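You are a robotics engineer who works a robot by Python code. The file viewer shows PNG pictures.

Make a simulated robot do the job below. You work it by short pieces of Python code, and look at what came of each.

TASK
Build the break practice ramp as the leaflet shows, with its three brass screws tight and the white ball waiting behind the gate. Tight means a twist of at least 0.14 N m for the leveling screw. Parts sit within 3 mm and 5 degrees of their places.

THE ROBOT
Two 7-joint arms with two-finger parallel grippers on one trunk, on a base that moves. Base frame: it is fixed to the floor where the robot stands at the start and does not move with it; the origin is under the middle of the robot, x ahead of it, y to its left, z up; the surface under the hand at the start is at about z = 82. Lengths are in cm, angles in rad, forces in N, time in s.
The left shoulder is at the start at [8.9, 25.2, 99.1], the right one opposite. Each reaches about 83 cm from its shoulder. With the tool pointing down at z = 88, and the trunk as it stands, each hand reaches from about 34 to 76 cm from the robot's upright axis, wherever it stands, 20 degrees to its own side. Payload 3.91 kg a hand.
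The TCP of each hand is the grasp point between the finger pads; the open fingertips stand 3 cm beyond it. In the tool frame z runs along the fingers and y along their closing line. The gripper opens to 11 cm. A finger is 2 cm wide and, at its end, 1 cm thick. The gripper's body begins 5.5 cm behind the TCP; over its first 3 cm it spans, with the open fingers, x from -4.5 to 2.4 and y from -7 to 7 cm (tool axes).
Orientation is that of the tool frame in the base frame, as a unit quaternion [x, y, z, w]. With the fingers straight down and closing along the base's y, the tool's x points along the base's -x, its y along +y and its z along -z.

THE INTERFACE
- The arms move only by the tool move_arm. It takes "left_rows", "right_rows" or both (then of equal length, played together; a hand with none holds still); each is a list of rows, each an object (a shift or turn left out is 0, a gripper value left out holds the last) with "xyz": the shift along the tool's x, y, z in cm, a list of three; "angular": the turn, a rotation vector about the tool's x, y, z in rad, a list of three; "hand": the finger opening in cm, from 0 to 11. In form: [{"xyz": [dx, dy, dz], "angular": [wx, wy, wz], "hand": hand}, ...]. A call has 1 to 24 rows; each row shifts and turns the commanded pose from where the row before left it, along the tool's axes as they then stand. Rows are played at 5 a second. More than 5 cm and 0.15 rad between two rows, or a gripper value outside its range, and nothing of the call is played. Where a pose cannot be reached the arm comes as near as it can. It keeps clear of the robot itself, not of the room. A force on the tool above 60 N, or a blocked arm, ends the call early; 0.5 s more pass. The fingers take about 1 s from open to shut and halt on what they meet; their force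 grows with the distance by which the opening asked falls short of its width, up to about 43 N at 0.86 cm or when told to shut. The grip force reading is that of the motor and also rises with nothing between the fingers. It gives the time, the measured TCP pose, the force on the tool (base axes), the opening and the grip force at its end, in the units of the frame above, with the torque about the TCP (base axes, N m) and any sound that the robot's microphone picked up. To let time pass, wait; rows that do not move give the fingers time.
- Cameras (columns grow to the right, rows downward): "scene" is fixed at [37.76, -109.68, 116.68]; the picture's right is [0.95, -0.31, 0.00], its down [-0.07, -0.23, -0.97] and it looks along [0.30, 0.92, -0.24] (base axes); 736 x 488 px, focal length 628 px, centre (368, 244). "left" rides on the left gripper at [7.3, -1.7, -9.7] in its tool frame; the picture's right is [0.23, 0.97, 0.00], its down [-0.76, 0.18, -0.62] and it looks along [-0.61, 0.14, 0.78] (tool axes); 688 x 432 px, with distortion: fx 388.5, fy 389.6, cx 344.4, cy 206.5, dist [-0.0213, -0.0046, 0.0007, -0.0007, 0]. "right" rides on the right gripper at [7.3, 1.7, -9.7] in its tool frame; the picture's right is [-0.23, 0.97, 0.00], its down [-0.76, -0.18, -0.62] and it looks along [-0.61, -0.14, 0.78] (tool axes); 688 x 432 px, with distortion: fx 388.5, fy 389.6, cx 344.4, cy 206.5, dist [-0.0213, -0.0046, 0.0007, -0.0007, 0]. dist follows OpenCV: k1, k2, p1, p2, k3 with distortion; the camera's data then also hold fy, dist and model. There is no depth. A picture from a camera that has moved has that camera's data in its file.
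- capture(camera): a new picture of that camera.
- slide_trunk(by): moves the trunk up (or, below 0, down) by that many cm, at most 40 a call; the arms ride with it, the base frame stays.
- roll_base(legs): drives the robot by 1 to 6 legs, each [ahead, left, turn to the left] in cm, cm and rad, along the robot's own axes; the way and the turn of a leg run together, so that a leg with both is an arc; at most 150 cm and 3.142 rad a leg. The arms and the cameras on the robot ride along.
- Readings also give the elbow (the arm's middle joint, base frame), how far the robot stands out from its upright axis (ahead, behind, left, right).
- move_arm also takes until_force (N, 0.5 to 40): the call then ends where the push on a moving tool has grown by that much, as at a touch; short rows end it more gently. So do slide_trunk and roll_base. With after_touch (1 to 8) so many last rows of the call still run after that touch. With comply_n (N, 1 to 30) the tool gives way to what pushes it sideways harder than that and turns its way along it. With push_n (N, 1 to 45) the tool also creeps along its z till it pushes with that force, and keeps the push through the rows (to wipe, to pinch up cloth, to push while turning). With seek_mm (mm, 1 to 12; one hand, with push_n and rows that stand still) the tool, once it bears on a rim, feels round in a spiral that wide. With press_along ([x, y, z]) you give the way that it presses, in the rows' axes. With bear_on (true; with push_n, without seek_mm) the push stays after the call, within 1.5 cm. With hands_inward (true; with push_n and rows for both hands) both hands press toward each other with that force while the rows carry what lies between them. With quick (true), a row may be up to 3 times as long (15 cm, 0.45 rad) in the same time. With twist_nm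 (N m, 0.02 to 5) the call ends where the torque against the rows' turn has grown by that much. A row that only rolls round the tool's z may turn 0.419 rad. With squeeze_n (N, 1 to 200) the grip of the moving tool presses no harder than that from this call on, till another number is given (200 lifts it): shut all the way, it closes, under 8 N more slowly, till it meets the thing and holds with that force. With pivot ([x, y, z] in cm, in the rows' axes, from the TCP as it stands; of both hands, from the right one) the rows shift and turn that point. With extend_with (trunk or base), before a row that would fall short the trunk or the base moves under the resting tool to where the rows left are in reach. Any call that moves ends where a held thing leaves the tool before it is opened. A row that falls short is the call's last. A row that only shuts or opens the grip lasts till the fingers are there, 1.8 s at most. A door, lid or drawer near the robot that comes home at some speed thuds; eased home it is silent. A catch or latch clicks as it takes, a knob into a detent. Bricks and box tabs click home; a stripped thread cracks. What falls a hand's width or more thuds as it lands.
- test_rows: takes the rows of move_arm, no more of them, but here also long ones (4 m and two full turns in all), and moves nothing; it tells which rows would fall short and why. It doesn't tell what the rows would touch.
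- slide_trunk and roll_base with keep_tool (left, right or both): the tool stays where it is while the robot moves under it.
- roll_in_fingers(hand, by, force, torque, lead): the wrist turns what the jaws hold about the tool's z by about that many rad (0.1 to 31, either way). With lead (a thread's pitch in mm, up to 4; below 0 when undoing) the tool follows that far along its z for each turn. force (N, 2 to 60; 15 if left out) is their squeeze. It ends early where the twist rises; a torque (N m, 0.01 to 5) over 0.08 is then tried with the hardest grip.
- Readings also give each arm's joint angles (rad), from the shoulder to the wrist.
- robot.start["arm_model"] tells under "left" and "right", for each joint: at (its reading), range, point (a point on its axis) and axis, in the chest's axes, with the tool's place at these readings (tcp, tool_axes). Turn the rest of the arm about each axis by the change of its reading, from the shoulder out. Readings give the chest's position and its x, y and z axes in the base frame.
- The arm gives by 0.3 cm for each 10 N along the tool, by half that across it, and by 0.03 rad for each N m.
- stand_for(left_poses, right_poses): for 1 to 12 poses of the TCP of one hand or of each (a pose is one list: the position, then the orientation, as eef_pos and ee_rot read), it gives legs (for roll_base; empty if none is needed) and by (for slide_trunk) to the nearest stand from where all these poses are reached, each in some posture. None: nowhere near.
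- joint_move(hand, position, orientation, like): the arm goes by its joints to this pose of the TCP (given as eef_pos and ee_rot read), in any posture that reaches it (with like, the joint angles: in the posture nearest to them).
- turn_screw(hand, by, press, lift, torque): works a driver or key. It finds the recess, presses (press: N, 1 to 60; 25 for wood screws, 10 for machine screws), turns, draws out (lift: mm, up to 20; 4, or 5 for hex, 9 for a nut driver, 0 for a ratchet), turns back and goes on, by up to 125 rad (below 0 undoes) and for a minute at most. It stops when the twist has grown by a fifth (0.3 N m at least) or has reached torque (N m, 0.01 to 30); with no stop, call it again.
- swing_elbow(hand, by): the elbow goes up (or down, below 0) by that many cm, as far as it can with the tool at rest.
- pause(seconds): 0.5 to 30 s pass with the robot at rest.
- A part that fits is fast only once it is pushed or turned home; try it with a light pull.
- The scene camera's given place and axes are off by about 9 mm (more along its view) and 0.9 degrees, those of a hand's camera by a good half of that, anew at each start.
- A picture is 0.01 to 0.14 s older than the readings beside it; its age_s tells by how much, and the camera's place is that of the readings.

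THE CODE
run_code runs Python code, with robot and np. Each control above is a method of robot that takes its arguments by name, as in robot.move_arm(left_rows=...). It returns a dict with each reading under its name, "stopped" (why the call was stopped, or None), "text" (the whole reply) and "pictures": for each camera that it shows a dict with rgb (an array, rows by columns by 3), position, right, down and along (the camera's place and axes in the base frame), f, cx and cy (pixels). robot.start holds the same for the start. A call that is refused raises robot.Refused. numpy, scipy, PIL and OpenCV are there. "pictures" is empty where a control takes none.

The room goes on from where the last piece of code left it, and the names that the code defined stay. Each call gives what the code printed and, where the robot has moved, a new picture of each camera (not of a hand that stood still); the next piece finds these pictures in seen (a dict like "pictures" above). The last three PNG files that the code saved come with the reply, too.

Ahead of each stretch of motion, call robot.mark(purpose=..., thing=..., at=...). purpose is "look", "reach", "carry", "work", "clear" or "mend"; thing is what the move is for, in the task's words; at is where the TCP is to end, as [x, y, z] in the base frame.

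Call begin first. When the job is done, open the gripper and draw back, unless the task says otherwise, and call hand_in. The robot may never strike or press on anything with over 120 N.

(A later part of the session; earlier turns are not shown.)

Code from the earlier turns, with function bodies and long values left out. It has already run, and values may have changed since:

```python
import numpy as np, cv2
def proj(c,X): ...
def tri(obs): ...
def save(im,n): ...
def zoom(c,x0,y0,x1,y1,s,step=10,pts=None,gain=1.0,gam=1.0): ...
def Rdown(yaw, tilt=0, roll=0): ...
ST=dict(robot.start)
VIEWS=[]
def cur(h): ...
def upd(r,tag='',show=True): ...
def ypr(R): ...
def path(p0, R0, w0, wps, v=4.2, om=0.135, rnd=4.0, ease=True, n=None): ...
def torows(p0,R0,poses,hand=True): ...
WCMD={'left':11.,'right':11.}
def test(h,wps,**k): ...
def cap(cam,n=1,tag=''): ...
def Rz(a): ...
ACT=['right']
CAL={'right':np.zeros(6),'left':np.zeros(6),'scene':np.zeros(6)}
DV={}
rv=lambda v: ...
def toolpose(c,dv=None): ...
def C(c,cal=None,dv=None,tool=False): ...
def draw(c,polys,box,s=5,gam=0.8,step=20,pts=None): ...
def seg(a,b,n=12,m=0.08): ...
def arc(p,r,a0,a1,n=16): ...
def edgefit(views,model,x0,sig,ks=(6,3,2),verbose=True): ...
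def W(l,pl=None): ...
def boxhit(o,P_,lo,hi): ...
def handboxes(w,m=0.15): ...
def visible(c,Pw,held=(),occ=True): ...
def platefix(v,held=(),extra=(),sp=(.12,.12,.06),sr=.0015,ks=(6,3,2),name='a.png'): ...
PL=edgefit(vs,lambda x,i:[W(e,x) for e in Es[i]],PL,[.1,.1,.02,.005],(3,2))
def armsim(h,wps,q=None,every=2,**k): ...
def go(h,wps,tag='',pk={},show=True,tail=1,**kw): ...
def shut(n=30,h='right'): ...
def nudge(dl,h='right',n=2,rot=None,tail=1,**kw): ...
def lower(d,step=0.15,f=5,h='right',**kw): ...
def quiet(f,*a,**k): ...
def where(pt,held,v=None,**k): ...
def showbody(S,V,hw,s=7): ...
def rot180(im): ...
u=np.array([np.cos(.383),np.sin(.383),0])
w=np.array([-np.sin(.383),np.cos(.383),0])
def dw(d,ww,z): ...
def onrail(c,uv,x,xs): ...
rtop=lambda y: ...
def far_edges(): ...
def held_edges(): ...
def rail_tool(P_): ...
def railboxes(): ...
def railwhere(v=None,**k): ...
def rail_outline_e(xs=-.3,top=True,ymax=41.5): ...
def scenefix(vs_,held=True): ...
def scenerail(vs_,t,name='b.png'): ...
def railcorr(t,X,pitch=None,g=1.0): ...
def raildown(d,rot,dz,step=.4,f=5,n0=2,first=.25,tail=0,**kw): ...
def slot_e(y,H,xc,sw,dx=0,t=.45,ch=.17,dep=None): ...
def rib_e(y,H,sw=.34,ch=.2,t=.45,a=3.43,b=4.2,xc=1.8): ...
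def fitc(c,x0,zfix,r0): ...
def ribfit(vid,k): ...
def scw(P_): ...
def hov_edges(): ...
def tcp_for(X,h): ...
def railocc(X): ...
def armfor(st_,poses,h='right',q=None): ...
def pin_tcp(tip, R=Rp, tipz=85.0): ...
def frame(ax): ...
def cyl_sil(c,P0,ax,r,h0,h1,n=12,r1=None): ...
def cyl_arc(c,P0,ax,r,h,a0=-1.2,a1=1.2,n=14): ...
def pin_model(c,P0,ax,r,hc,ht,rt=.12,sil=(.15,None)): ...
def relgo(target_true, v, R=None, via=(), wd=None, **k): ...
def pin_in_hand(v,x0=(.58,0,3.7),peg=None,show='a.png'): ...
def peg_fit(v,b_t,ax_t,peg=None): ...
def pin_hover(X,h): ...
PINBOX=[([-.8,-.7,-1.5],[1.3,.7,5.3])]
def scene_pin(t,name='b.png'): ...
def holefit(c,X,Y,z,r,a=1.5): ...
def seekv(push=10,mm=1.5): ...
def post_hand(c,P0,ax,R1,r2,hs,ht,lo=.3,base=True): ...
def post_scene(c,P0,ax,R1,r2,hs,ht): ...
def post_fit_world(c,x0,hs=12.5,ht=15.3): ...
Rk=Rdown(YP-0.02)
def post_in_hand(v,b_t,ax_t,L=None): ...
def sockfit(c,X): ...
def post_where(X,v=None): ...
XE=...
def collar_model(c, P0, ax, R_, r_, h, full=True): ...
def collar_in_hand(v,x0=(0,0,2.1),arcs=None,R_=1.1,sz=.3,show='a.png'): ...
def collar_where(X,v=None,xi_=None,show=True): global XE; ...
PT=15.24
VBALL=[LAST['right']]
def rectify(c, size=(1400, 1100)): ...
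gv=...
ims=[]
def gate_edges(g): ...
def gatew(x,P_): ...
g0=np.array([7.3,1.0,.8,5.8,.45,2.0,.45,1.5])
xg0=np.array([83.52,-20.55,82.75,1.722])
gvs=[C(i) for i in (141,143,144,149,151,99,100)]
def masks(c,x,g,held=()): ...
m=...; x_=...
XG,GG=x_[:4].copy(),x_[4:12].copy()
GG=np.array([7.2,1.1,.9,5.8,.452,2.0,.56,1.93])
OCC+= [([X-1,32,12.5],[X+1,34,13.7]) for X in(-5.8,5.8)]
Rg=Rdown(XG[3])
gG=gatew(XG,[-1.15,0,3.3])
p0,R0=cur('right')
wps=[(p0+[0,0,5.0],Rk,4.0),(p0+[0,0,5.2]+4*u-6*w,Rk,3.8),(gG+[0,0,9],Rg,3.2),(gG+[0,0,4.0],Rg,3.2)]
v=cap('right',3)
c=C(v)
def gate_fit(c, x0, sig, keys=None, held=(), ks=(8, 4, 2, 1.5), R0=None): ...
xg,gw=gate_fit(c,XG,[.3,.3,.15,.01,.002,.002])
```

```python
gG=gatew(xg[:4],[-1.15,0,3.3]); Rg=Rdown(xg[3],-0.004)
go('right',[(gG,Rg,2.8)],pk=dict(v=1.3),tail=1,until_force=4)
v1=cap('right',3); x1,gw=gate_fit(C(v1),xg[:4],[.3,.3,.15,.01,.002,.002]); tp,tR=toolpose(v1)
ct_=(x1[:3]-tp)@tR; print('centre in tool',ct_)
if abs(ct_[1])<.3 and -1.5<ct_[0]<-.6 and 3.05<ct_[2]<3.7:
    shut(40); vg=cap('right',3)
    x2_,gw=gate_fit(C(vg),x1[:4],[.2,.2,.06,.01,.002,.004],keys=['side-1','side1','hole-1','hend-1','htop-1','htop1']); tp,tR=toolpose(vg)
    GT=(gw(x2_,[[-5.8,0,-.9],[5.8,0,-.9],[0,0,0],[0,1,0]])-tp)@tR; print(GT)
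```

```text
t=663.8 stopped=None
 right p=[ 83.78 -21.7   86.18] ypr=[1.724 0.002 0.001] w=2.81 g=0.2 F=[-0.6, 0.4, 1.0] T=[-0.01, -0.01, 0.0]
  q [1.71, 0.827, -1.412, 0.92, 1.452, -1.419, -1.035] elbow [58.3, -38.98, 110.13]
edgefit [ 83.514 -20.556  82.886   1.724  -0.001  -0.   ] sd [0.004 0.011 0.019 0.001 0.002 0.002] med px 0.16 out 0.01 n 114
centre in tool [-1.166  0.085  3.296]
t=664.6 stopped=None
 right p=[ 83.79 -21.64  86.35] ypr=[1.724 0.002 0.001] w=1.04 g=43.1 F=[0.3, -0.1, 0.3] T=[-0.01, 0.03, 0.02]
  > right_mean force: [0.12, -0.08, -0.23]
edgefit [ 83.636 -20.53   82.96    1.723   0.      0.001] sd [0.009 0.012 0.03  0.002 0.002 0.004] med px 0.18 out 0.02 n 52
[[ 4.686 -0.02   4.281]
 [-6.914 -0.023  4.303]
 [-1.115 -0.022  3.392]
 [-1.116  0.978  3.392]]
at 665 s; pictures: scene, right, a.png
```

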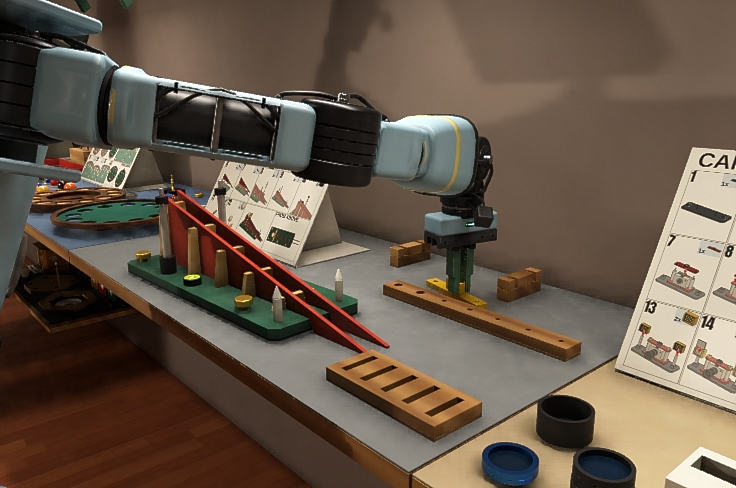

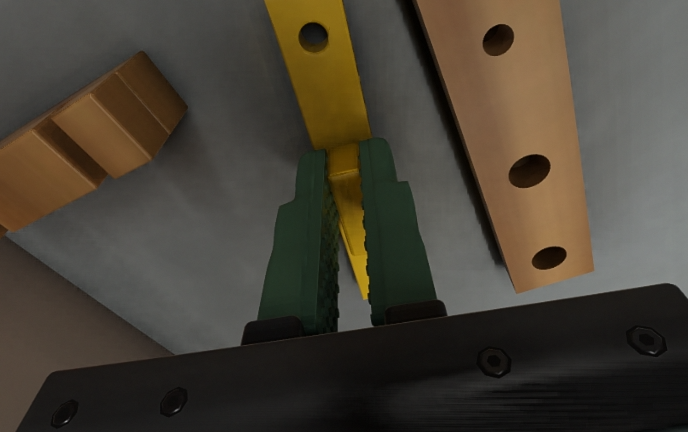

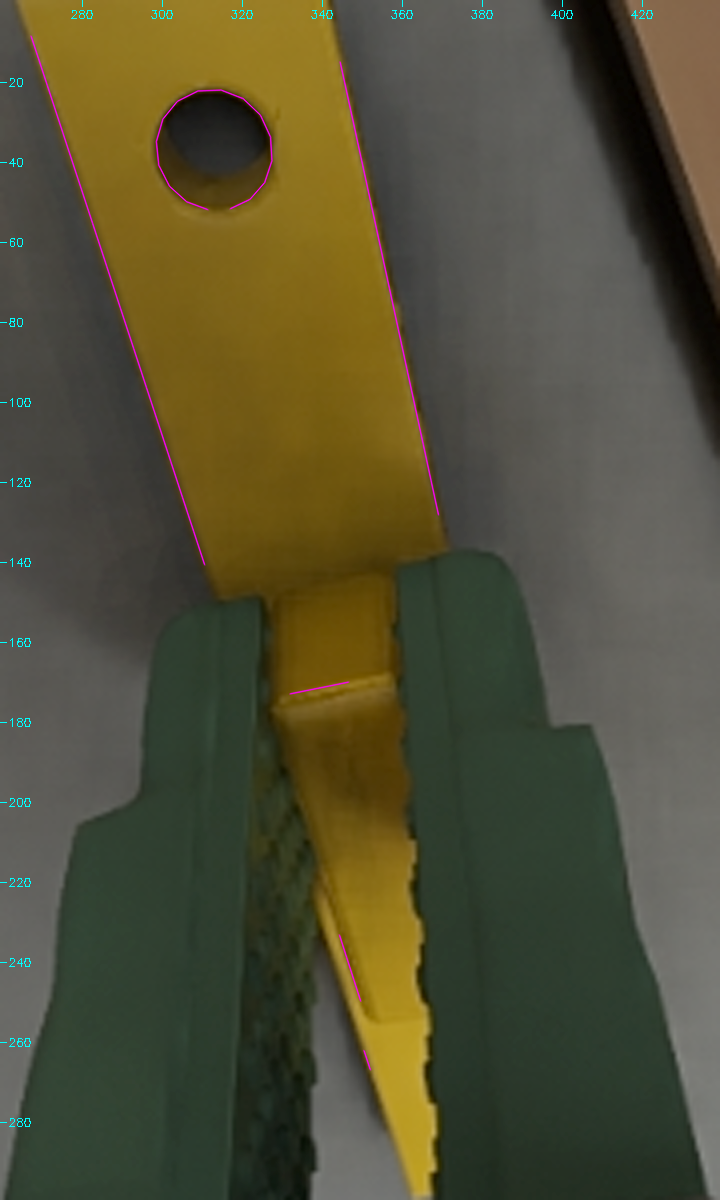

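```python
Rt=Rdown(PL[3],0.002)
def gate_tcp(h): return W([0,33,h])-Rt@((GT[0]+GT[1])/2)
robot.mark(purpose='carry',thing='yellow gate',at=[float(a) for a in gate_tcp(13.65)])
p0,R0=cur('right'); hv=gate_tcp(PT+1.0)
wps=[(p0+[0,0,7],R0,None),(W([8,17,21.5]),Rdown(0.85),None),(hv+[0,0,2.2],Rt,None),(hv,Rt,None)]
pk=dict(v=3.8,rnd=2.5)
test('right',wps,**pk); armsim('right',wps,**pk)
go('right',wps,pk=pk,tail=2)
GBOX=[([-8.4,-1.15,3.35],[6.15,1.15,4.35]),([-3.2,-.62,1.4],[.95,.62,3.4])]
v=cap('right',4); vs=cap('scene',8); t=where(GT[:2],GBOX,v)
save(zoom(vs,140,140,250,230,10,step=10,gam=.6),'b.png'); save(zoom(v,250,0,380,110,8,step=10,gam=.6),'c.png')
```

```text
18 rows: every row is in reach
[ 83.8 -21.6  87.8] elbow [ 58.6 -39.  110.9] [ 1.73  0.84 -1.41  0.94  1.45 -1.45 -1.03] 0.0
[ 82.8 -21.   93.6] elbow [ 58.7 -40.2 113.2] [ 1.82  0.89 -1.39  1.06  1.46 -1.56 -0.92] 0.0
[ 77.2 -17.3  96.5] elbow [ 58.4 -41.8 114. ] [ 1.85  0.94 -1.38  1.36  1.47 -1.63 -0.49] 0.0
[ 71.4 -13.6  99.2] elbow [ 58.5 -41.4 114.7] [ 1.88  0.93 -1.36  1.57  1.5  -1.69 -0.07] 0.0
[ 65.6  -9.9 102. ] elbow [ 58.9 -39.5 115.4] [ 1.91  0.87 -1.34  1.72  1.55 -1.75  0.34] 0.0
[ 59.9  -6.1 104.7] elbow [ 59.4 -36.2 116.5] [ 1.96  0.77 -1.32  1.82  1.61 -1.8   0.75] 0.0
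[ 53.9  -2.1 105.8] elbow [ 59.4 -31.5 117.2] [ 1.99  0.63 -1.32  1.87  1.65 -1.81  1.12] 0.0
[ 47.9   2.2 106.3] elbow [ 58.6 -25.8 118. ] [ 2.01  0.45 -1.33  1.87  1.67 -1.8   1.46] 0.0
[ 43.1   5.6 106. ] elbow [ 57.  -21.1 118.3] [ 2.02  0.31 -1.35  1.85  1.66 -1.78  1.71] 0.0
[ 43.1   5.6 104.5] elbow [ 57.1 -21.2 117.5] [ 2.    0.31 -1.37  1.86  1.64 -1.76  1.71] 0.0
t=668.8 stopped=None
 right p=[ 43.1    5.82 104.31] ypr=[ 0.433  0.002 -0.   ] w=1.04 g=43.1 F=[0.4, 0.2, -0.8] T=[0.02, -0.01, -0.02]
  > right_mean force: [0.27, -0.27, -0.6]
  q [2.047, 0.314, -1.442, 1.847, 1.665, -1.698, 1.707] elbow [56.96, -21.55, 119.09]
local [[-5.573 33.233 15.919]
 [ 6.027 33.163 15.94 ]] dv [ 0.097  0.055 -0.092] ypr [-0.006  0.004  0.   ]
at 669 s; pictures: scene, right, a.png, b.png, c.png
```

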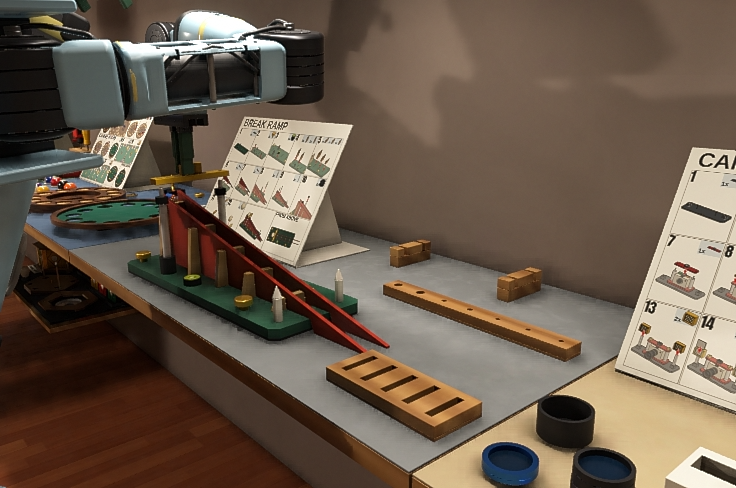

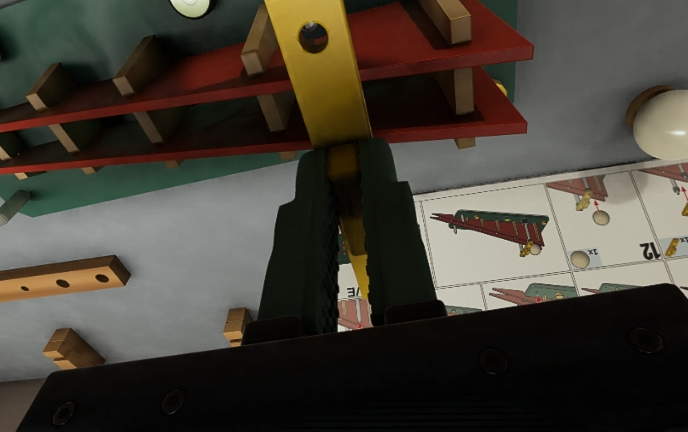

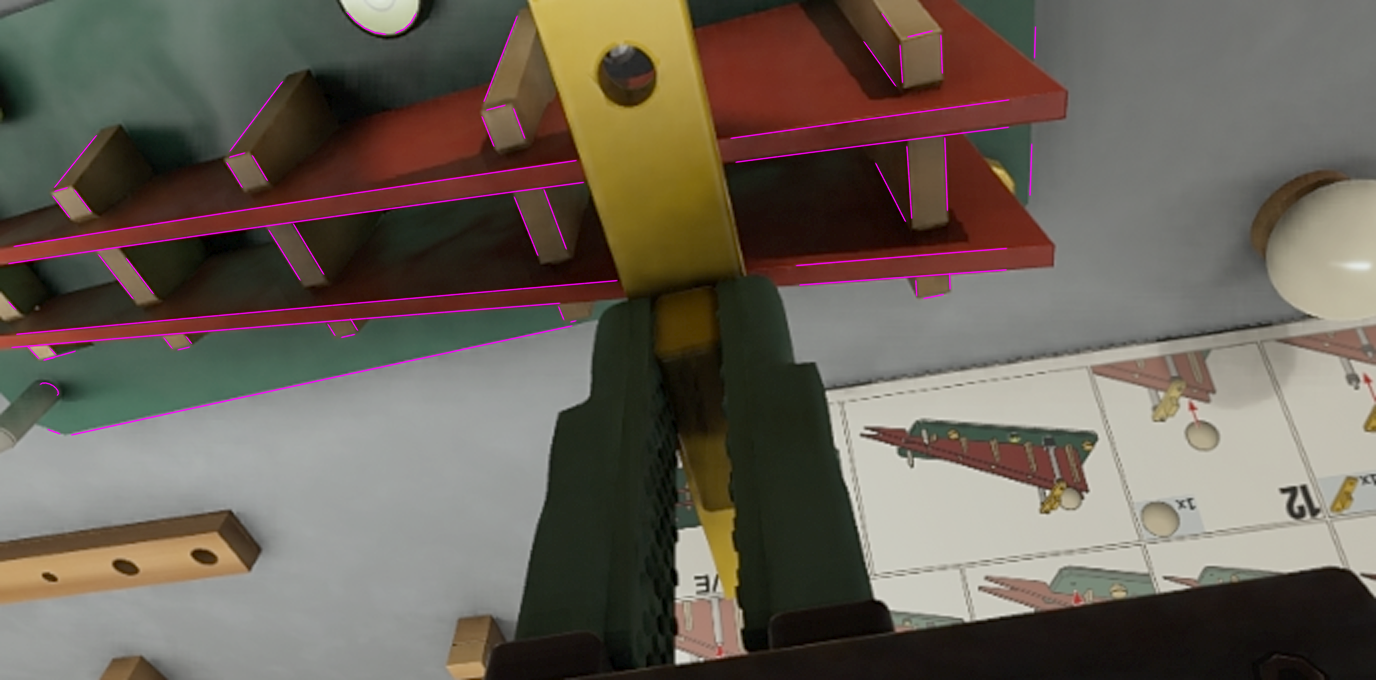

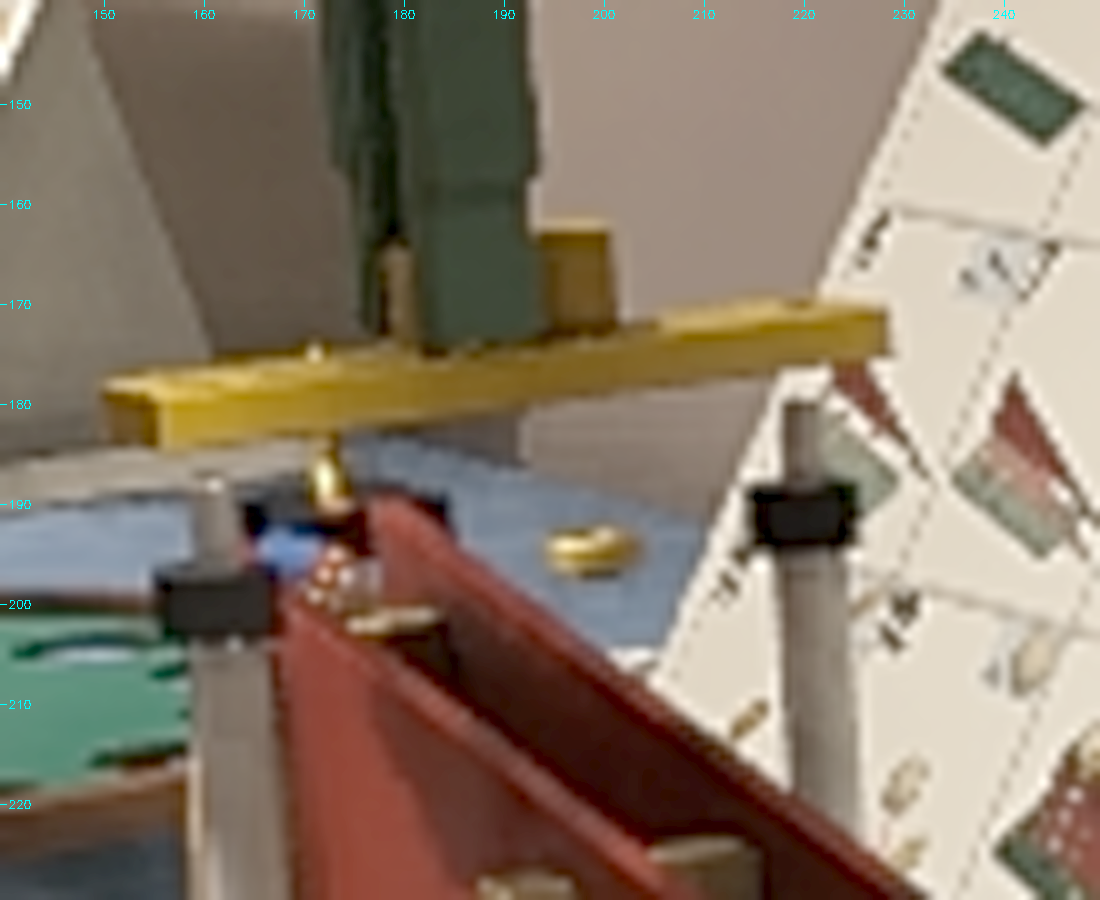

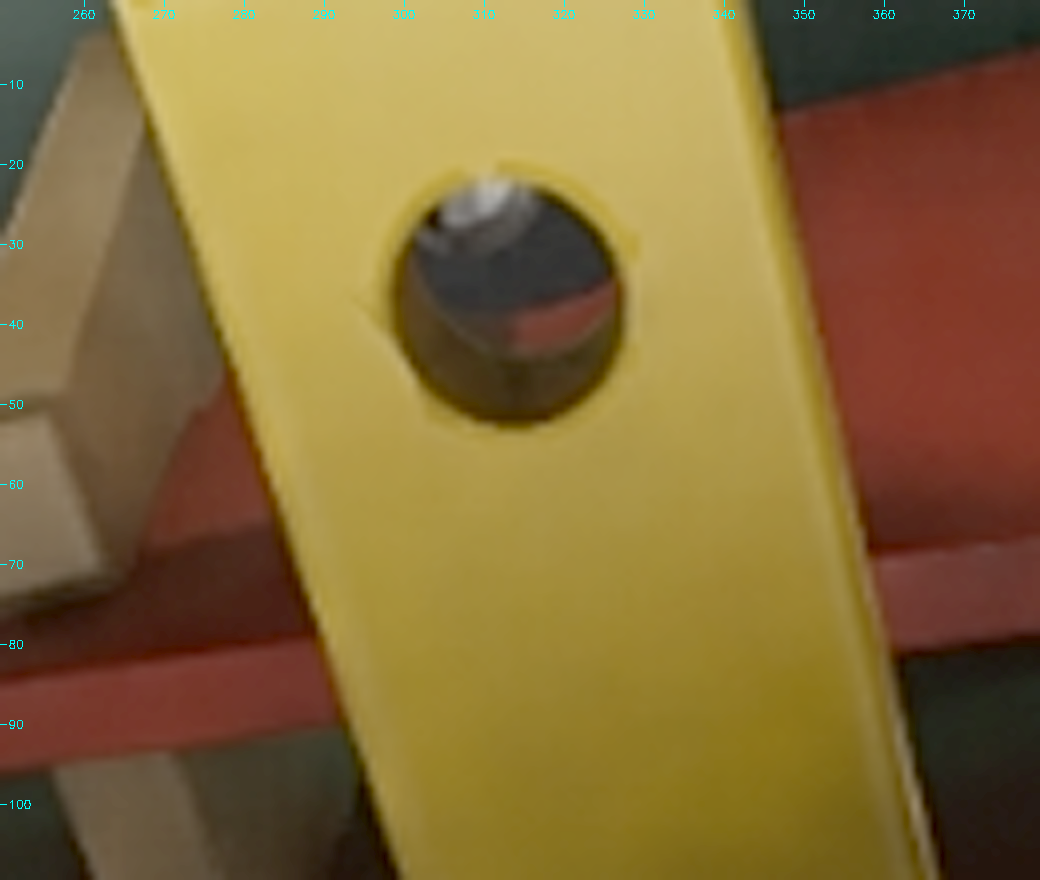

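```python
VBALL.append(v)
def gate_where(v=None):
    v=v or cap('right',3); t=where(GT[:2],GBOX,v,name=None); c=C(v)
    save(draw(c,[W(arc([-5.79,33.01,PT],r_,0,6.28,24)) for r_ in(.28,.39)]+[W(arc([-5.79,33.01,13.68],1.1,0,6.28,24))],(285,5,345,60),14,step=10,gam=.6),'c.png')
    e=np.array([0.03,33.01])-t[:,:2].mean(0); print('error',e,'yaw',(t[0,1]-t[1,1])/11.6,'gap',t[:,2]-PT); return e,t
nudge([-0.16,-0.15,-0.42],n=1,rot=[0,0,0.004],tail=2)
e,t=gate_where()
```

```text
t=669.5 stopped=None
 right p=[ 42.97   5.56 103.85] ypr=[ 0.444  0.004 -0.001] w=1.04 g=42.9 F=[0.0, 0.1, -0.4] T=[-0.01, 0.0, -0.02]
  > right_mean force: [0.17, 0.26, -0.56]
local [[-5.758 33.009 15.432]
 [ 5.842 33.046 15.459]] dv [ 0.135  0.069 -0.117] ypr [0.003 0.004 0.001]
error [-0.012 -0.018] yaw -0.0031543784065092705 gap [0.192 0.219]
at 670 s; pictures: scene, right, c.png
```

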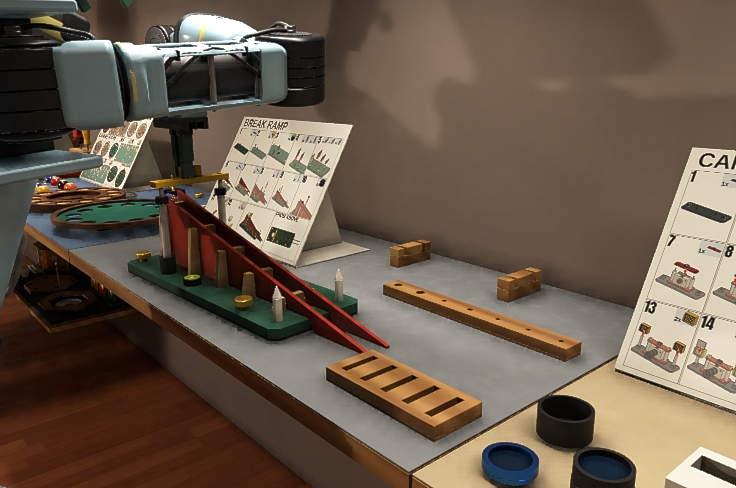

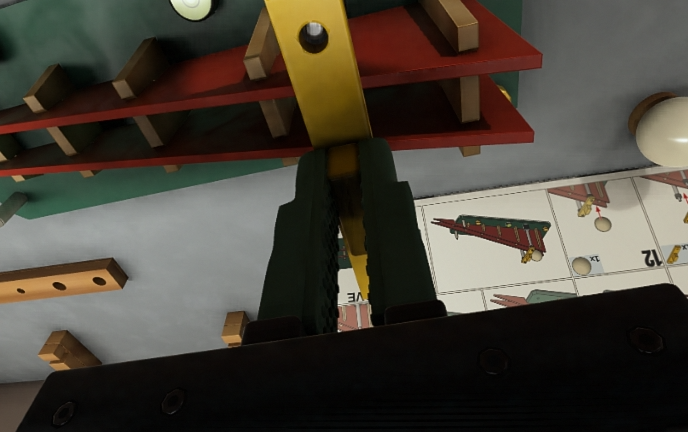

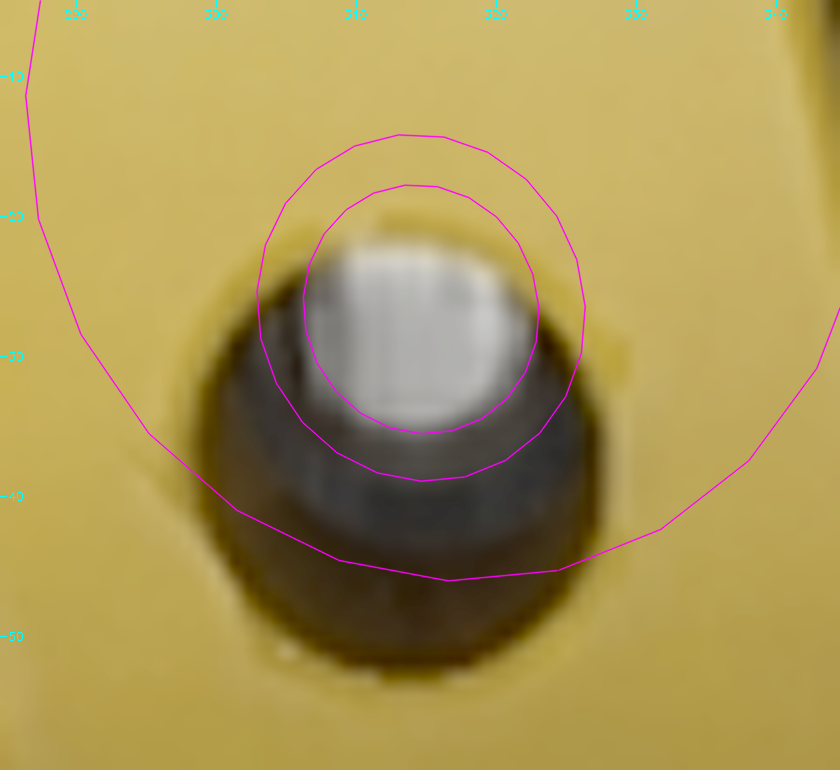

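```python
lower(2.15,step=.14,f=3.5)
v=cap('right',3); t=where(GT[:2],GBOX,v,name=None); vs=cap('scene',6)
save(zoom(vs,140,150,250,230,10,step=10,gam=.6),'b.png')
```

```text
t=673.4 stopped=stopped in row 16 (right hand): the force on the tool changed by as much as was asked; the commanded pose now lies on the row's line, as far along as the tool got
 right p=[ 43.07   5.41 102.03] ypr=[ 0.444  0.002 -0.   ] w=1.04 g=43.0 F=[0.8, 0.6, 1.1] T=[-0.04, 0.01, 0.02]
local [[-5.812 32.803 13.693]
 [ 5.787 32.842 13.705]] dv [ 0.078  0.013 -0.042] ypr [0.004 0.003 0.001]
at 673 s; pictures: scene, right, b.png
```

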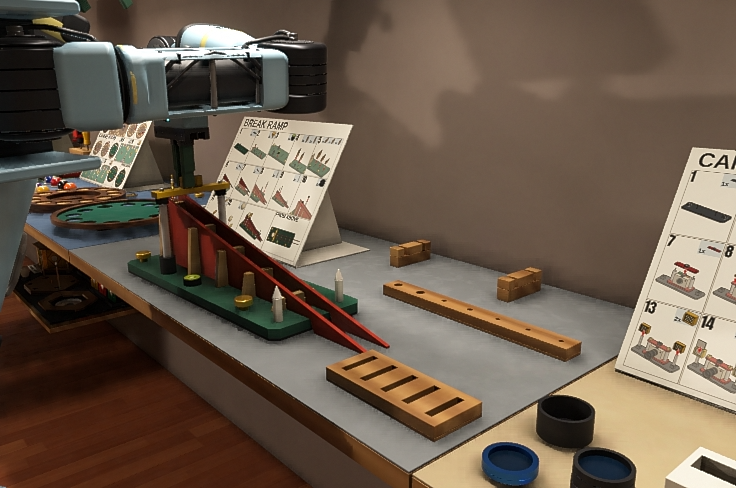

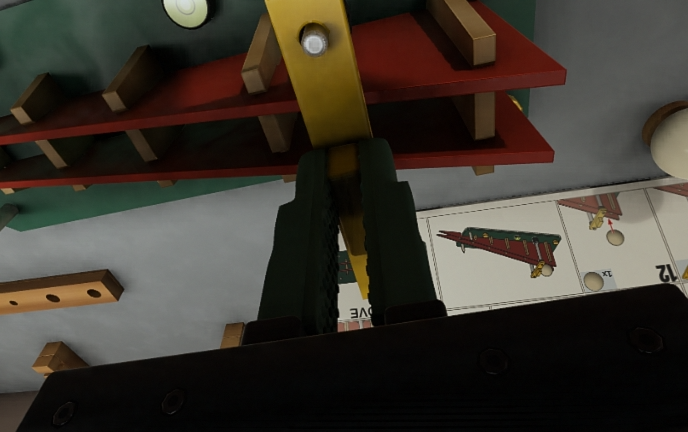

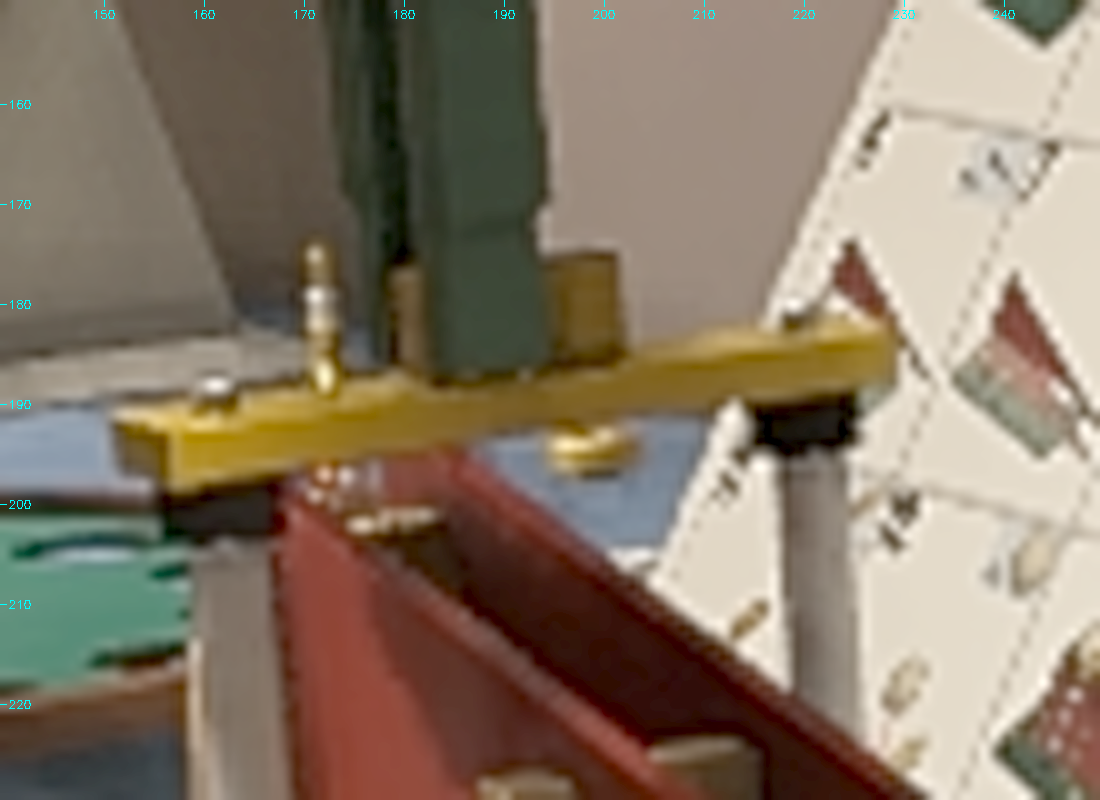

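```python
def sphere_sil(c,P0,r,a0=0,a1=2*np.pi,n=40):
    P0=np.array(P0,float); d=P0-c['position']; D=np.linalg.norm(d); e=d/D; e1=np.cross(e,[0,0,1.]); e1/=np.linalg.norm(e1); e2=np.cross(e1,e)
    a=np.linspace(a0,a1,n)[:,None]; rr=r*np.sqrt(1-(r/D)**2)
    return P0-e*r*r/D+rr*(np.cos(a)*e1+np.sin(a)*e2)
bv=[C(VBALL[0]),C(VBALL[1]),C(VBALL[3]),C(0)]
B0=tri([(bv[0],(349,291)),(bv[2],(668,122)),(bv[3],(187.5,228))]); B0=B0[0] if isinstance(B0,tuple) else B0; print(B0)
def bm(x,i):
    S=sphere_sil(bv[i],x[:3],x[3],0,2*np.pi*39/40); S0=sphere_sil(bv[i],B0,2.85,0,2*np.pi*39/40)
    uv=proj(bv[i],S0); ok=(uv[:,0]<683)
    if i<2: ok&=(uv[:,0]>328)
    idx=np.where(ok)[0]
    return [S[g] for g in np.split(idx,np.where(np.diff(idx)>1)[0]+1) if len(g)>1]
xb=edgefit(bv,bm,[*B0,2.85],[.5,.5,.5,.2],(6,3,2)); BALL=xb[:3].copy(); RB=xb[3]
print('d,w',BALL@u,BALL@w)
ims=[]
for i,c_ in enumerate(bv):
    uv=proj(c_,BALL[None])[0]; h_=55 if i<3 else 22; s_=4 if i<3 else 10; x0=min(int(uv[0]-h_),c_['rgb'].shape[1]-2*h_)
    ims.append(draw(c_,bm(xb,i),(x0,int(uv[1])-h_,x0+2*h_,int(uv[1])+h_),s_,step=0))
save(np.vstack([np.hstack(ims[:2]),np.hstack(ims[2:])]),'a.png')
print(cur('left'),ypr(cur('left')[1]),ST['left_joint angles'],ST['left_elbow'])
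```

```text
[44.017 33.741 85.107]
edgefit [44.183 34.039 85.185  2.857] sd [0.011 0.045 0.036 0.011] med px 0.25 out 0.11 n 128
d,w 53.70262961650776 15.06168934966709
(array([ 30.68,  33.  , 133.91]), array([[-0.594, -0.69 ,  0.414],
       [-0.569,  0.724,  0.39 ],
       [-0.568, -0.004, -0.823]])) [ 0.764  0.605 -0.004] [2.485, 0.801, -1.143, 1.777, -1.621, 2.009, -2.065] [2.8, 38.07, 130.09]
at 673 s; pictures: a.png
```

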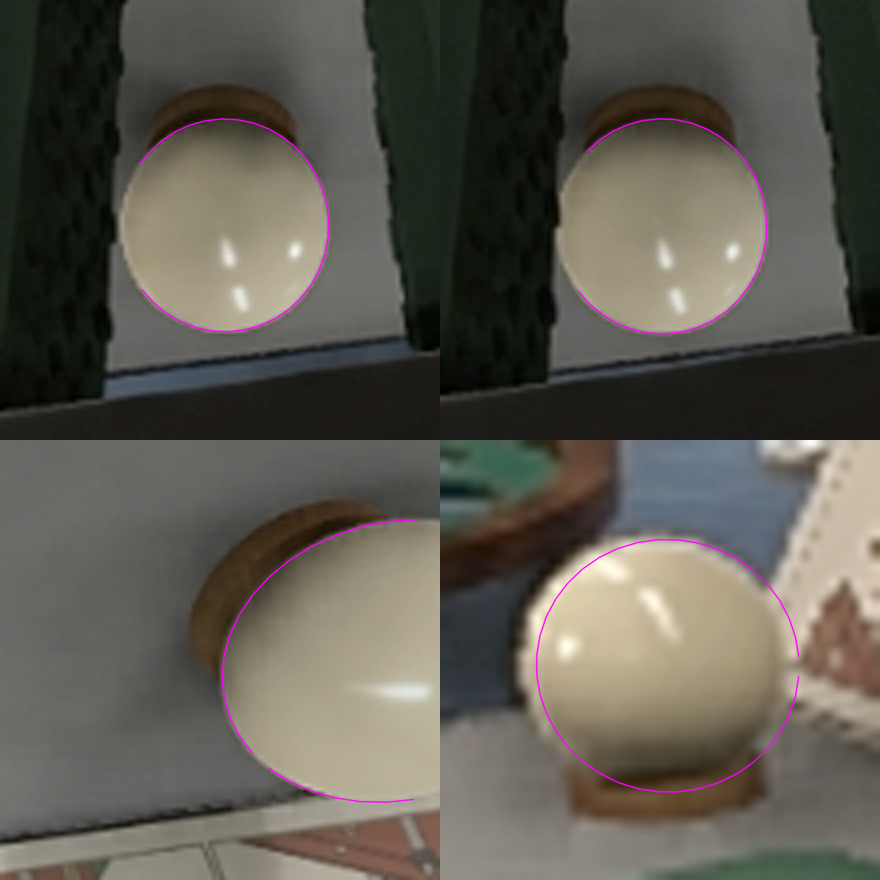

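```python
c=C(VBALL[3])
y=edgefit([c],lambda y,i:[seg(dw(y[0],-3,81.9),dw(y[0]+y[1],9,81.9),30)],[59.2,0],[1,.5],(8,4,2)); print('leaflet foot d',y)
YB=-0.35; Rb=Rdown(YB); Rn=Rdown(PL[3]-np.pi/2)
gBall=BALL+[0,0,1.0]
place=W([0,37.15,14.23+1.0])
wl=[(gBall+[-3,-1,20],Rdown(-0.1,0.1),8.2),(gBall+[0,0,8],Rb,8.2),(gBall,Rb,8.2),(gBall+[0,0,14],Rb,None),(place+[0,0,5],Rn,None),(place,Rn,None)]
q=armsim('left',wl,every=2)
p,R=cur('left'); print(robot.test_rows(left_rows=torows(p,R,[(np.array(a),b,0) for a,b,_ in wl[:4]],False))['text'])
print(ST['chest position'],ST['chest axes'],WCMD)
print(CAL['left'],CAL['right'])
```

```text
edgefit [59.606  0.017] sd [0.037 0.066] med px 0.09 out 0.00 n 30
leaflet foot d [59.606  0.017]
[ 31.2  33.  132.5] elbow [  2.7  38.5 129.2] [ 2.46  0.81 -1.15  1.79 -1.61  1.98 -2.1 ] 0.0
[ 33.7  33.  125.9] elbow [  3.4  39.5 126. ] [ 2.33  0.83 -1.18  1.82 -1.58  1.88 -2.27] 0.0
[ 36.5  33.  118.6] elbow [  5.   40.  122.8] [ 2.19  0.81 -1.23  1.79 -1.57  1.79 -2.49] 0.0
[ 39.2  33.  111.3] elbow [  7.5  39.7 119.9] [ 2.07  0.75 -1.3   1.69 -1.57  1.73 -2.75] 0.0
[ 41.8  33.2 103.8] elbow [ 10.1  38.9 118.1] [ 2.02  0.67 -1.44  1.57 -1.57  1.64 -2.97] 0.6
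[43.7 33.9 96. ] elbow [ 11.5  37.7 123. ] [ 2.25  0.6  -2.02  1.54 -1.45  1.26 -2.97] 4.8
[44.2 34.  88.6] elbow [ 14.3  36.1 123.3] [ 2.26  0.49 -2.29  1.5  -1.43  1.01 -2.97] 6.2
[44.2 34.  92.5] elbow [ 13.   36.7 124. ] [ 2.29  0.54 -2.19  1.53 -1.43  1.12 -2.97] 6.1
[44.1 32.8 99.6] elbow [ 11.5  37.4 124. ] [ 2.27  0.6  -1.94  1.56 -1.43  1.36 -2.97] 5.6
[ 43.5  25.6 101.6] elbow [ 12.4  36.7 125.2] [ 2.3   0.56 -1.89  1.73 -1.43  1.39 -2.97] 6.6
[ 42.9  17.7 102.9] elbow [ 15.3  34.5 126.7] [ 2.34  0.45 -1.85  1.85 -1.4   1.4  -2.97] 7.5
[ 42.4  10.4 103.4] elbow [ 17.7  32.4 127.4] [ 2.34  0.35 -1.81  1.92 -1.39  1.4  -2.97] 9.2
[42.3  9.8 99.2] elbow [ 17.9  33.  125.4] [ 2.28  0.37 -1.83  1.93 -1.5   1.32 -2.97] 7.5
left hand would fall short: row 2, 3, 4 (row 2: joint 7 at its end (1 is at the shoulder); short by 9.9 cm and 0.209 rad; another posture of the arm reaches the last pose; with extend_with the robot looks for a place from which the rows are in reach)
[10.28, -13.87, 117.57] [[0.7555, 0.5175, -0.4019], [-0.5651, 0.825, 0.0], [0.3316, 0.2271, 0.9157]] {'left': 11.0, 'right': 0}
[-0.123 -0.103 -0.47   0.006 -0.006  0.002] [ 0.627 -0.082  0.422 -0.007 -0.011  0.002]
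at 673 s; pictures: scene
```

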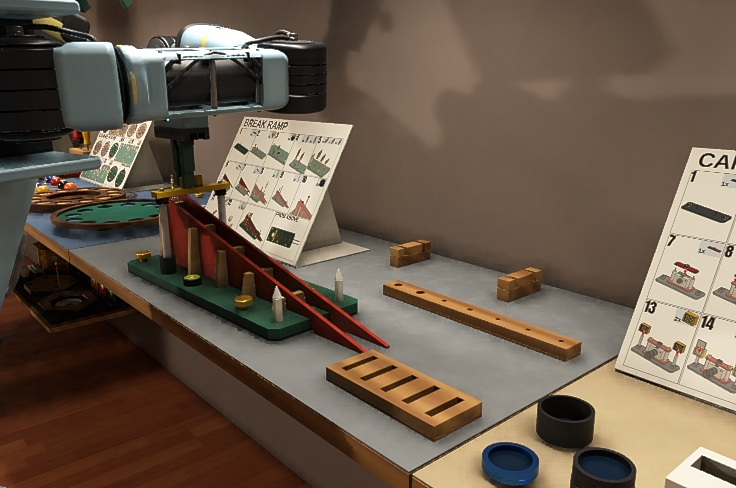

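```python
YB=1.3; Rb=Rdown(YB); Rn=Rdown(PL[3]+np.pi/2)
wl=[(gBall+[-3,-1,20],Rdown(1.15,0.1),8.2),(gBall+[0,0,8],Rb,8.2),(gBall,Rb,8.2),(gBall+[0,0,12],Rb,None),(W([1,48,20.5]),Rdown(1.75),None),(place+[0,0,4.5],Rn,None),(place,Rn,None)]
q=armsim('left',wl,every=2)
p,R=cur('left'); pr,Rr_=cur('right')
rl=torows(p,R,[(np.array(a),b,0) for a,b,_ in wl],False)
park=np.array([56,-36,110.])
rr_=torows(pr,Rr_,[(pr+[0,0,6],Rr_,0),(park,Rr_,0)]+[(park,Rr_,0)]*5,False)
print(robot.test_rows(left_rows=rl,right_rows=rr_)['text'])
armsim('right',[(pr+[0,0,6],Rr_,None),(park,Rr_,None)])
```

```text
[ 31.3  33.  132.3] elbow [  2.6  38.4 129.6] [ 2.48  0.81 -1.19  1.79 -1.6   1.98 -2.03] 0.0
[ 33.9  33.  125.3] elbow [  4.5  39.  127. ] [ 2.36  0.79 -1.25  1.81 -1.6   1.93 -1.88] 0.0
[ 36.9  33.  117.5] elbow [  6.9  39.2 123.8] [ 2.23  0.75 -1.32  1.76 -1.62  1.87 -1.76] 0.0
[ 39.9  33.  109.6] elbow [  9.7  38.9 120.4] [ 2.1   0.68 -1.38  1.65 -1.63  1.79 -1.69] 0.0
[ 42.3  33.4 101.7] elbow [ 11.8  38.2 116.7] [ 1.97  0.62 -1.43  1.51 -1.65  1.69 -1.65] 0.0
[44.  34.  93.5] elbow [ 13.3  37.2 112.9] [ 1.84  0.56 -1.47  1.37 -1.69  1.57 -1.64] 0.0
[44.2 34.  88.3] elbow [ 13.6  36.6 110.5] [ 1.77  0.54 -1.5   1.32 -1.74  1.48 -1.66] 0.0
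[44.1 33.9 95.5] elbow [ 13.4  37.2 113.8] [ 1.87  0.56 -1.46  1.37 -1.67  1.6  -1.64] 0.0
[ 42.2  29.1 100.4] elbow [ 12.8  37.7 115.7] [ 1.93  0.58 -1.42  1.57 -1.61  1.7  -1.3 ] 0.0
[ 39.5  21.9 103.6] elbow [ 13.4  37.4 116.9] [ 1.97  0.56 -1.38  1.8  -1.54  1.75 -0.82] 0.0
[ 40.7  14.2 104.1] elbow [ 18.   34.4 117.5] [ 1.99  0.4  -1.39  1.82 -1.52  1.75 -0.42] 0.0
[ 42.3   9.8 100.9] elbow [ 21.   31.8 116. ] [ 1.95  0.28 -1.44  1.78 -1.58  1.7  -0.23] 0.0
[42.3  9.8 99.2] elbow [ 20.9  31.8 115.1] [ 1.92  0.28 -1.46  1.79 -1.61  1.68 -0.24] 0.0
every row is in reach
[ 43.1   5.4 103.6] elbow [ 57.2 -21.7 118.6] [ 2.03  0.33 -1.45  1.87  1.65 -1.69  1.71] 0.0
[ 43.9   2.8 108.2] elbow [ 57.8 -24.1 120.9] [ 2.1   0.39 -1.38  1.91  1.75 -1.76  1.7 ] 0.0
[ 46.3  -4.8 108.5] elbow [ 59.2 -31.9 120.4] [ 2.09  0.63 -1.33  2.11  1.8  -1.78  1.67] 0.0
[ 48.6 -12.4 108.9] elbow [ 58.6 -40.5 119.8] [ 2.08  0.89 -1.28  2.26  1.85 -1.81  1.57] 0.0
[ 51.  -20.  109.2] elbow [ 55.5 -49.2 119.1] [ 2.07  1.17 -1.23  2.34  1.89 -1.84  1.38] 0.0
[ 53.4 -27.6 109.6] elbow [ 50.2 -56.6 118.4] [ 2.06  1.44 -1.19  2.35  1.9  -1.88  1.12] 0.0
[ 55.5 -34.5 109.9] elbow [ 44.8 -61.3 117.9] [ 2.05  1.66 -1.19  2.29  1.88 -1.91  0.85] 0.0
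[ 56. -36. 110.] elbow [ 43.7 -62.  117.8] [ 2.05  1.7  -1.19  2.27  1.87 -1.91  0.78] 0.0
at 673 s; pictures: scene
```

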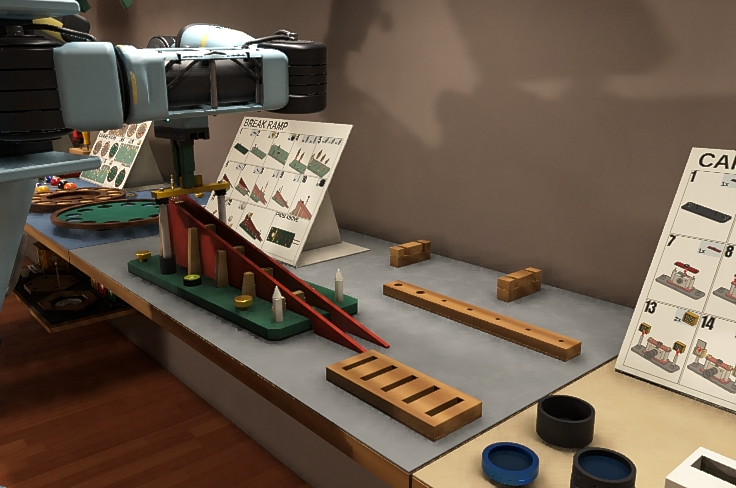

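```python
def go2(wl,wr,tail=1,pk={}):
    pl,Rl=cur('left'); pr,Rr=cur('right')
    a=path(pl,Rl,WCMD['left'],wl,**pk); b=path(pr,Rr,WCMD['right'],wr,**pk); n=max(len(a),len(b))
    ra=torows(pl,Rl,a)+[{'xyz':[0,0,0]}]*(n-len(a)+tail); rb=torows(pr,Rr,b)+[{'xyz':[0,0,0]}]*(n-len(b)+tail)
    print(robot.test_rows(left_rows=ra,right_rows=rb)['text'],len(ra))
    r=upd(robot.move_arm(left_rows=ra,right_rows=rb)); WCMD['left']=a[-1][2]; WCMD['right']=b[-1][2]; return r
park=W([0,4,24.5])
robot.mark(purpose='clear',thing='yellow gate',at=[float(a) for a in park])
upd(robot.move_arm(right_rows=[{'hand':3.2}])); WCMD['right']=3.2
ACT[:]=['left','right']
robot.mark(purpose='reach',thing='white ball',at=[float(a) for a in gBall])
pr,Rr_=cur('right')
go2([(gBall+[-3,-1,20],Rdown(1.15,0.1),8.2),(gBall+[0,0,10],Rb,8.2),(gBall+[0,0,6.2],Rb,8.2)],[(pr+[0,0,6],Rr_,3.2),(park,Rr_,5.0)],tail=2,pk=dict(v=3.8,rnd=2))
print(ST['left_joint angles'],ST['left_elbow'])
vl=cap('left',3); vs=cap('scene',4); c=C(vl)
save(draw(c,[sphere_sil(c,BALL,RB)],(0,0,688,432),2,step=50,gam=.8),'a.png')
```

```text
t=673.9 stopped=None
 right p=[ 43.06   5.41 102.03] ypr=[ 0.444  0.002 -0.   ] w=3.16 g=0.0 F=[0.4, 0.7, 0.9] T=[-0.01, 0.01, 0.0]
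  > right_mean force: [0.22, -0.12, -0.28]
every row is in reach 16
t=677.2 stopped=None
 left p=[44.06 33.91 92.56] ypr=[ 1.303 -0.001 -0.002] w=8.26 g=0.0 F=[0.1, 0.2, 0.4] T=[0.01, 0.01, -0.02]
 right p=[ 56.47 -20.26 108.47] ypr=[ 0.444  0.003 -0.003] w=4.97 g=0.1 F=[0.0, 0.7, 0.0] T=[-0.02, -0.01, 0.02]
  > left_mean force: [0.44, 0.25, 0.15]
  > right_mean force: [-0.67, -0.13, -0.49]
[1.953, 0.56, -1.669, 1.365, -1.574, 1.45, -1.634] [13.79, 37.23, 115.01]
at 677 s; pictures: scene, right, left, a.png
```

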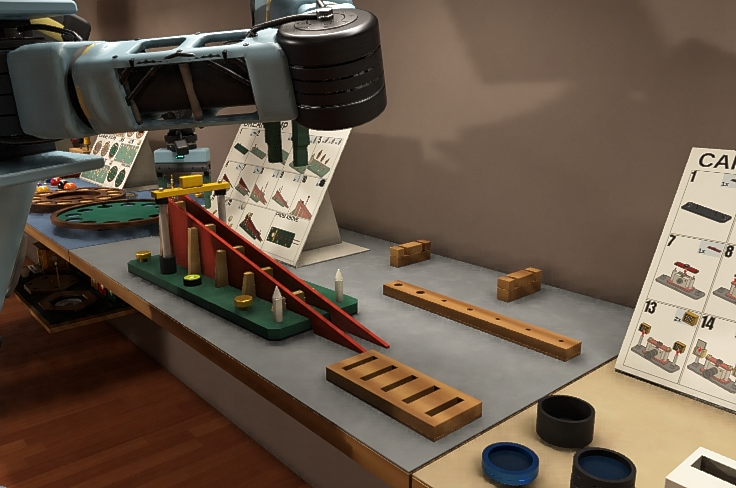

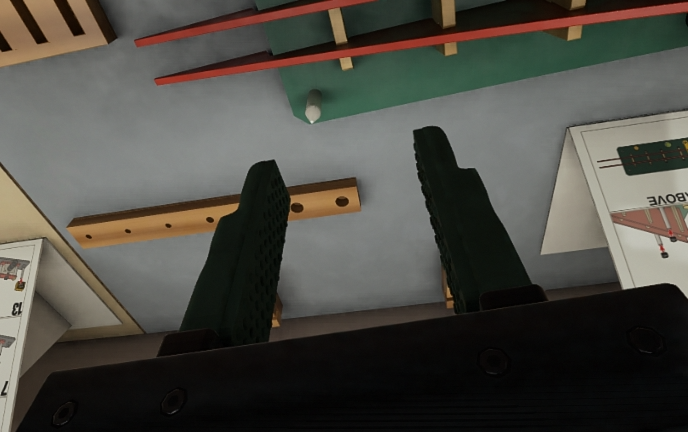

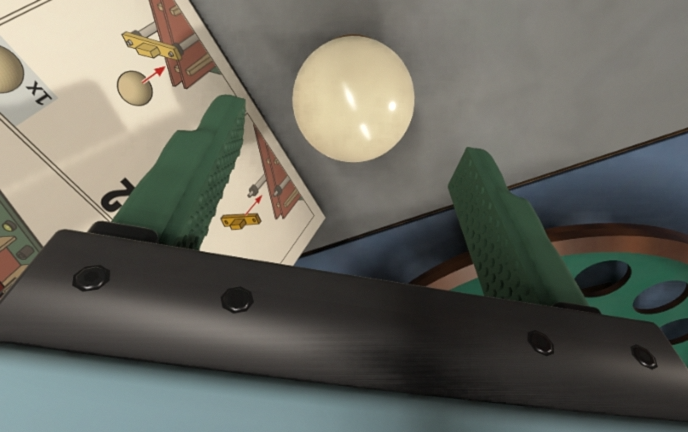

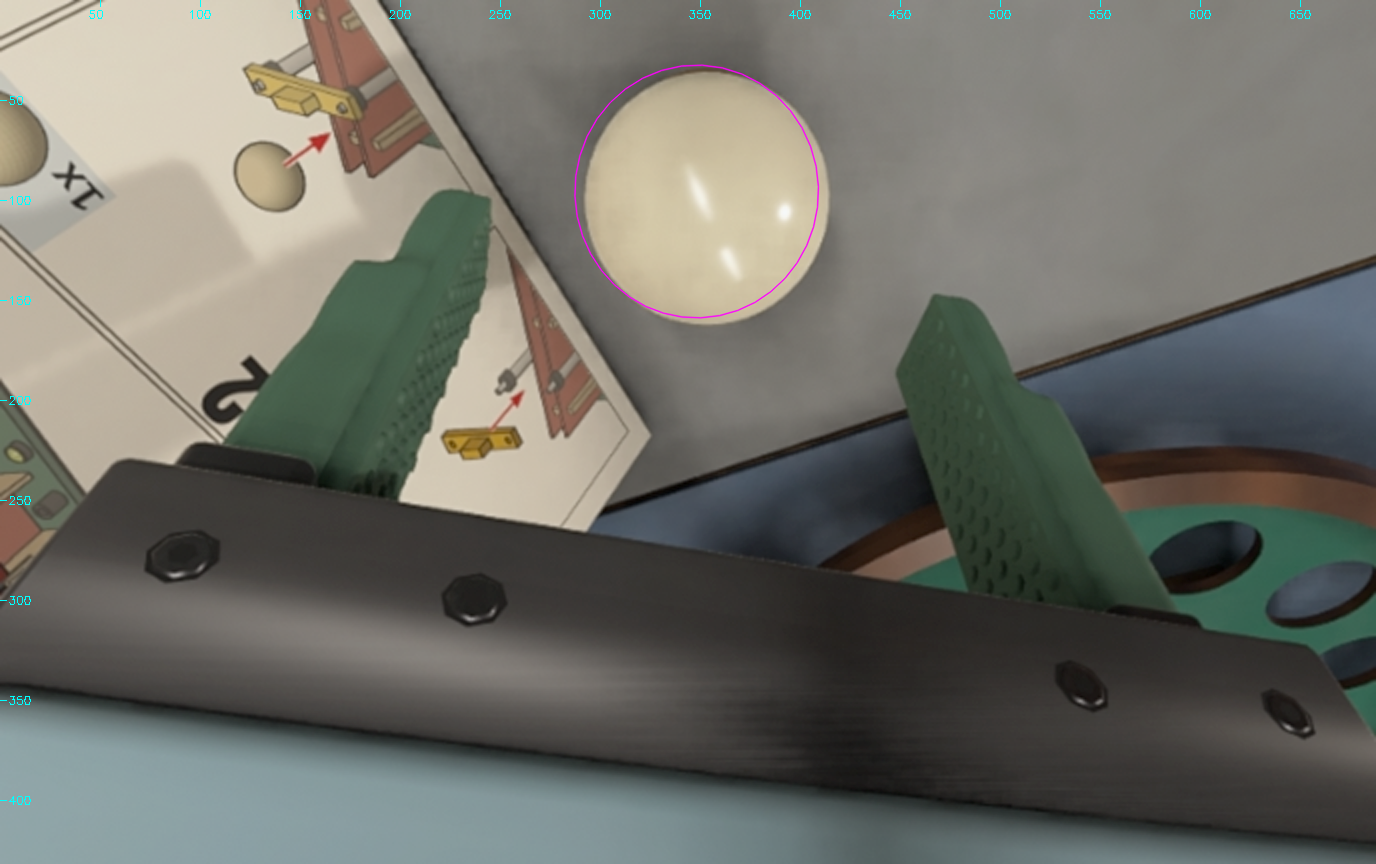

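```python
import inspect
print(cur('left'))
```

```text
(array([44.06, 33.91, 92.56]), array([[-0.265, -0.964,  0.001],
       [-0.964,  0.265, -0.002],
       [ 0.001, -0.002, -1.   ]]))
at 677 s; pictures: none, as the robot has not moved
```

```python
v=cap('left',3); vs=cap('scene',3)
save(draw(C(v),[sphere_sil(C(v),BALL,RB)],(0,0,688,432),2,step=0),'a.png')
from PIL import Image
Image.fromarray(vs['rgb']).resize((1472,976),Image.LANCZOS).save('b.png')
print(v['id'],vs['id'])
```

```text
193 194
at 677 s; pictures: a.png, b.png
```

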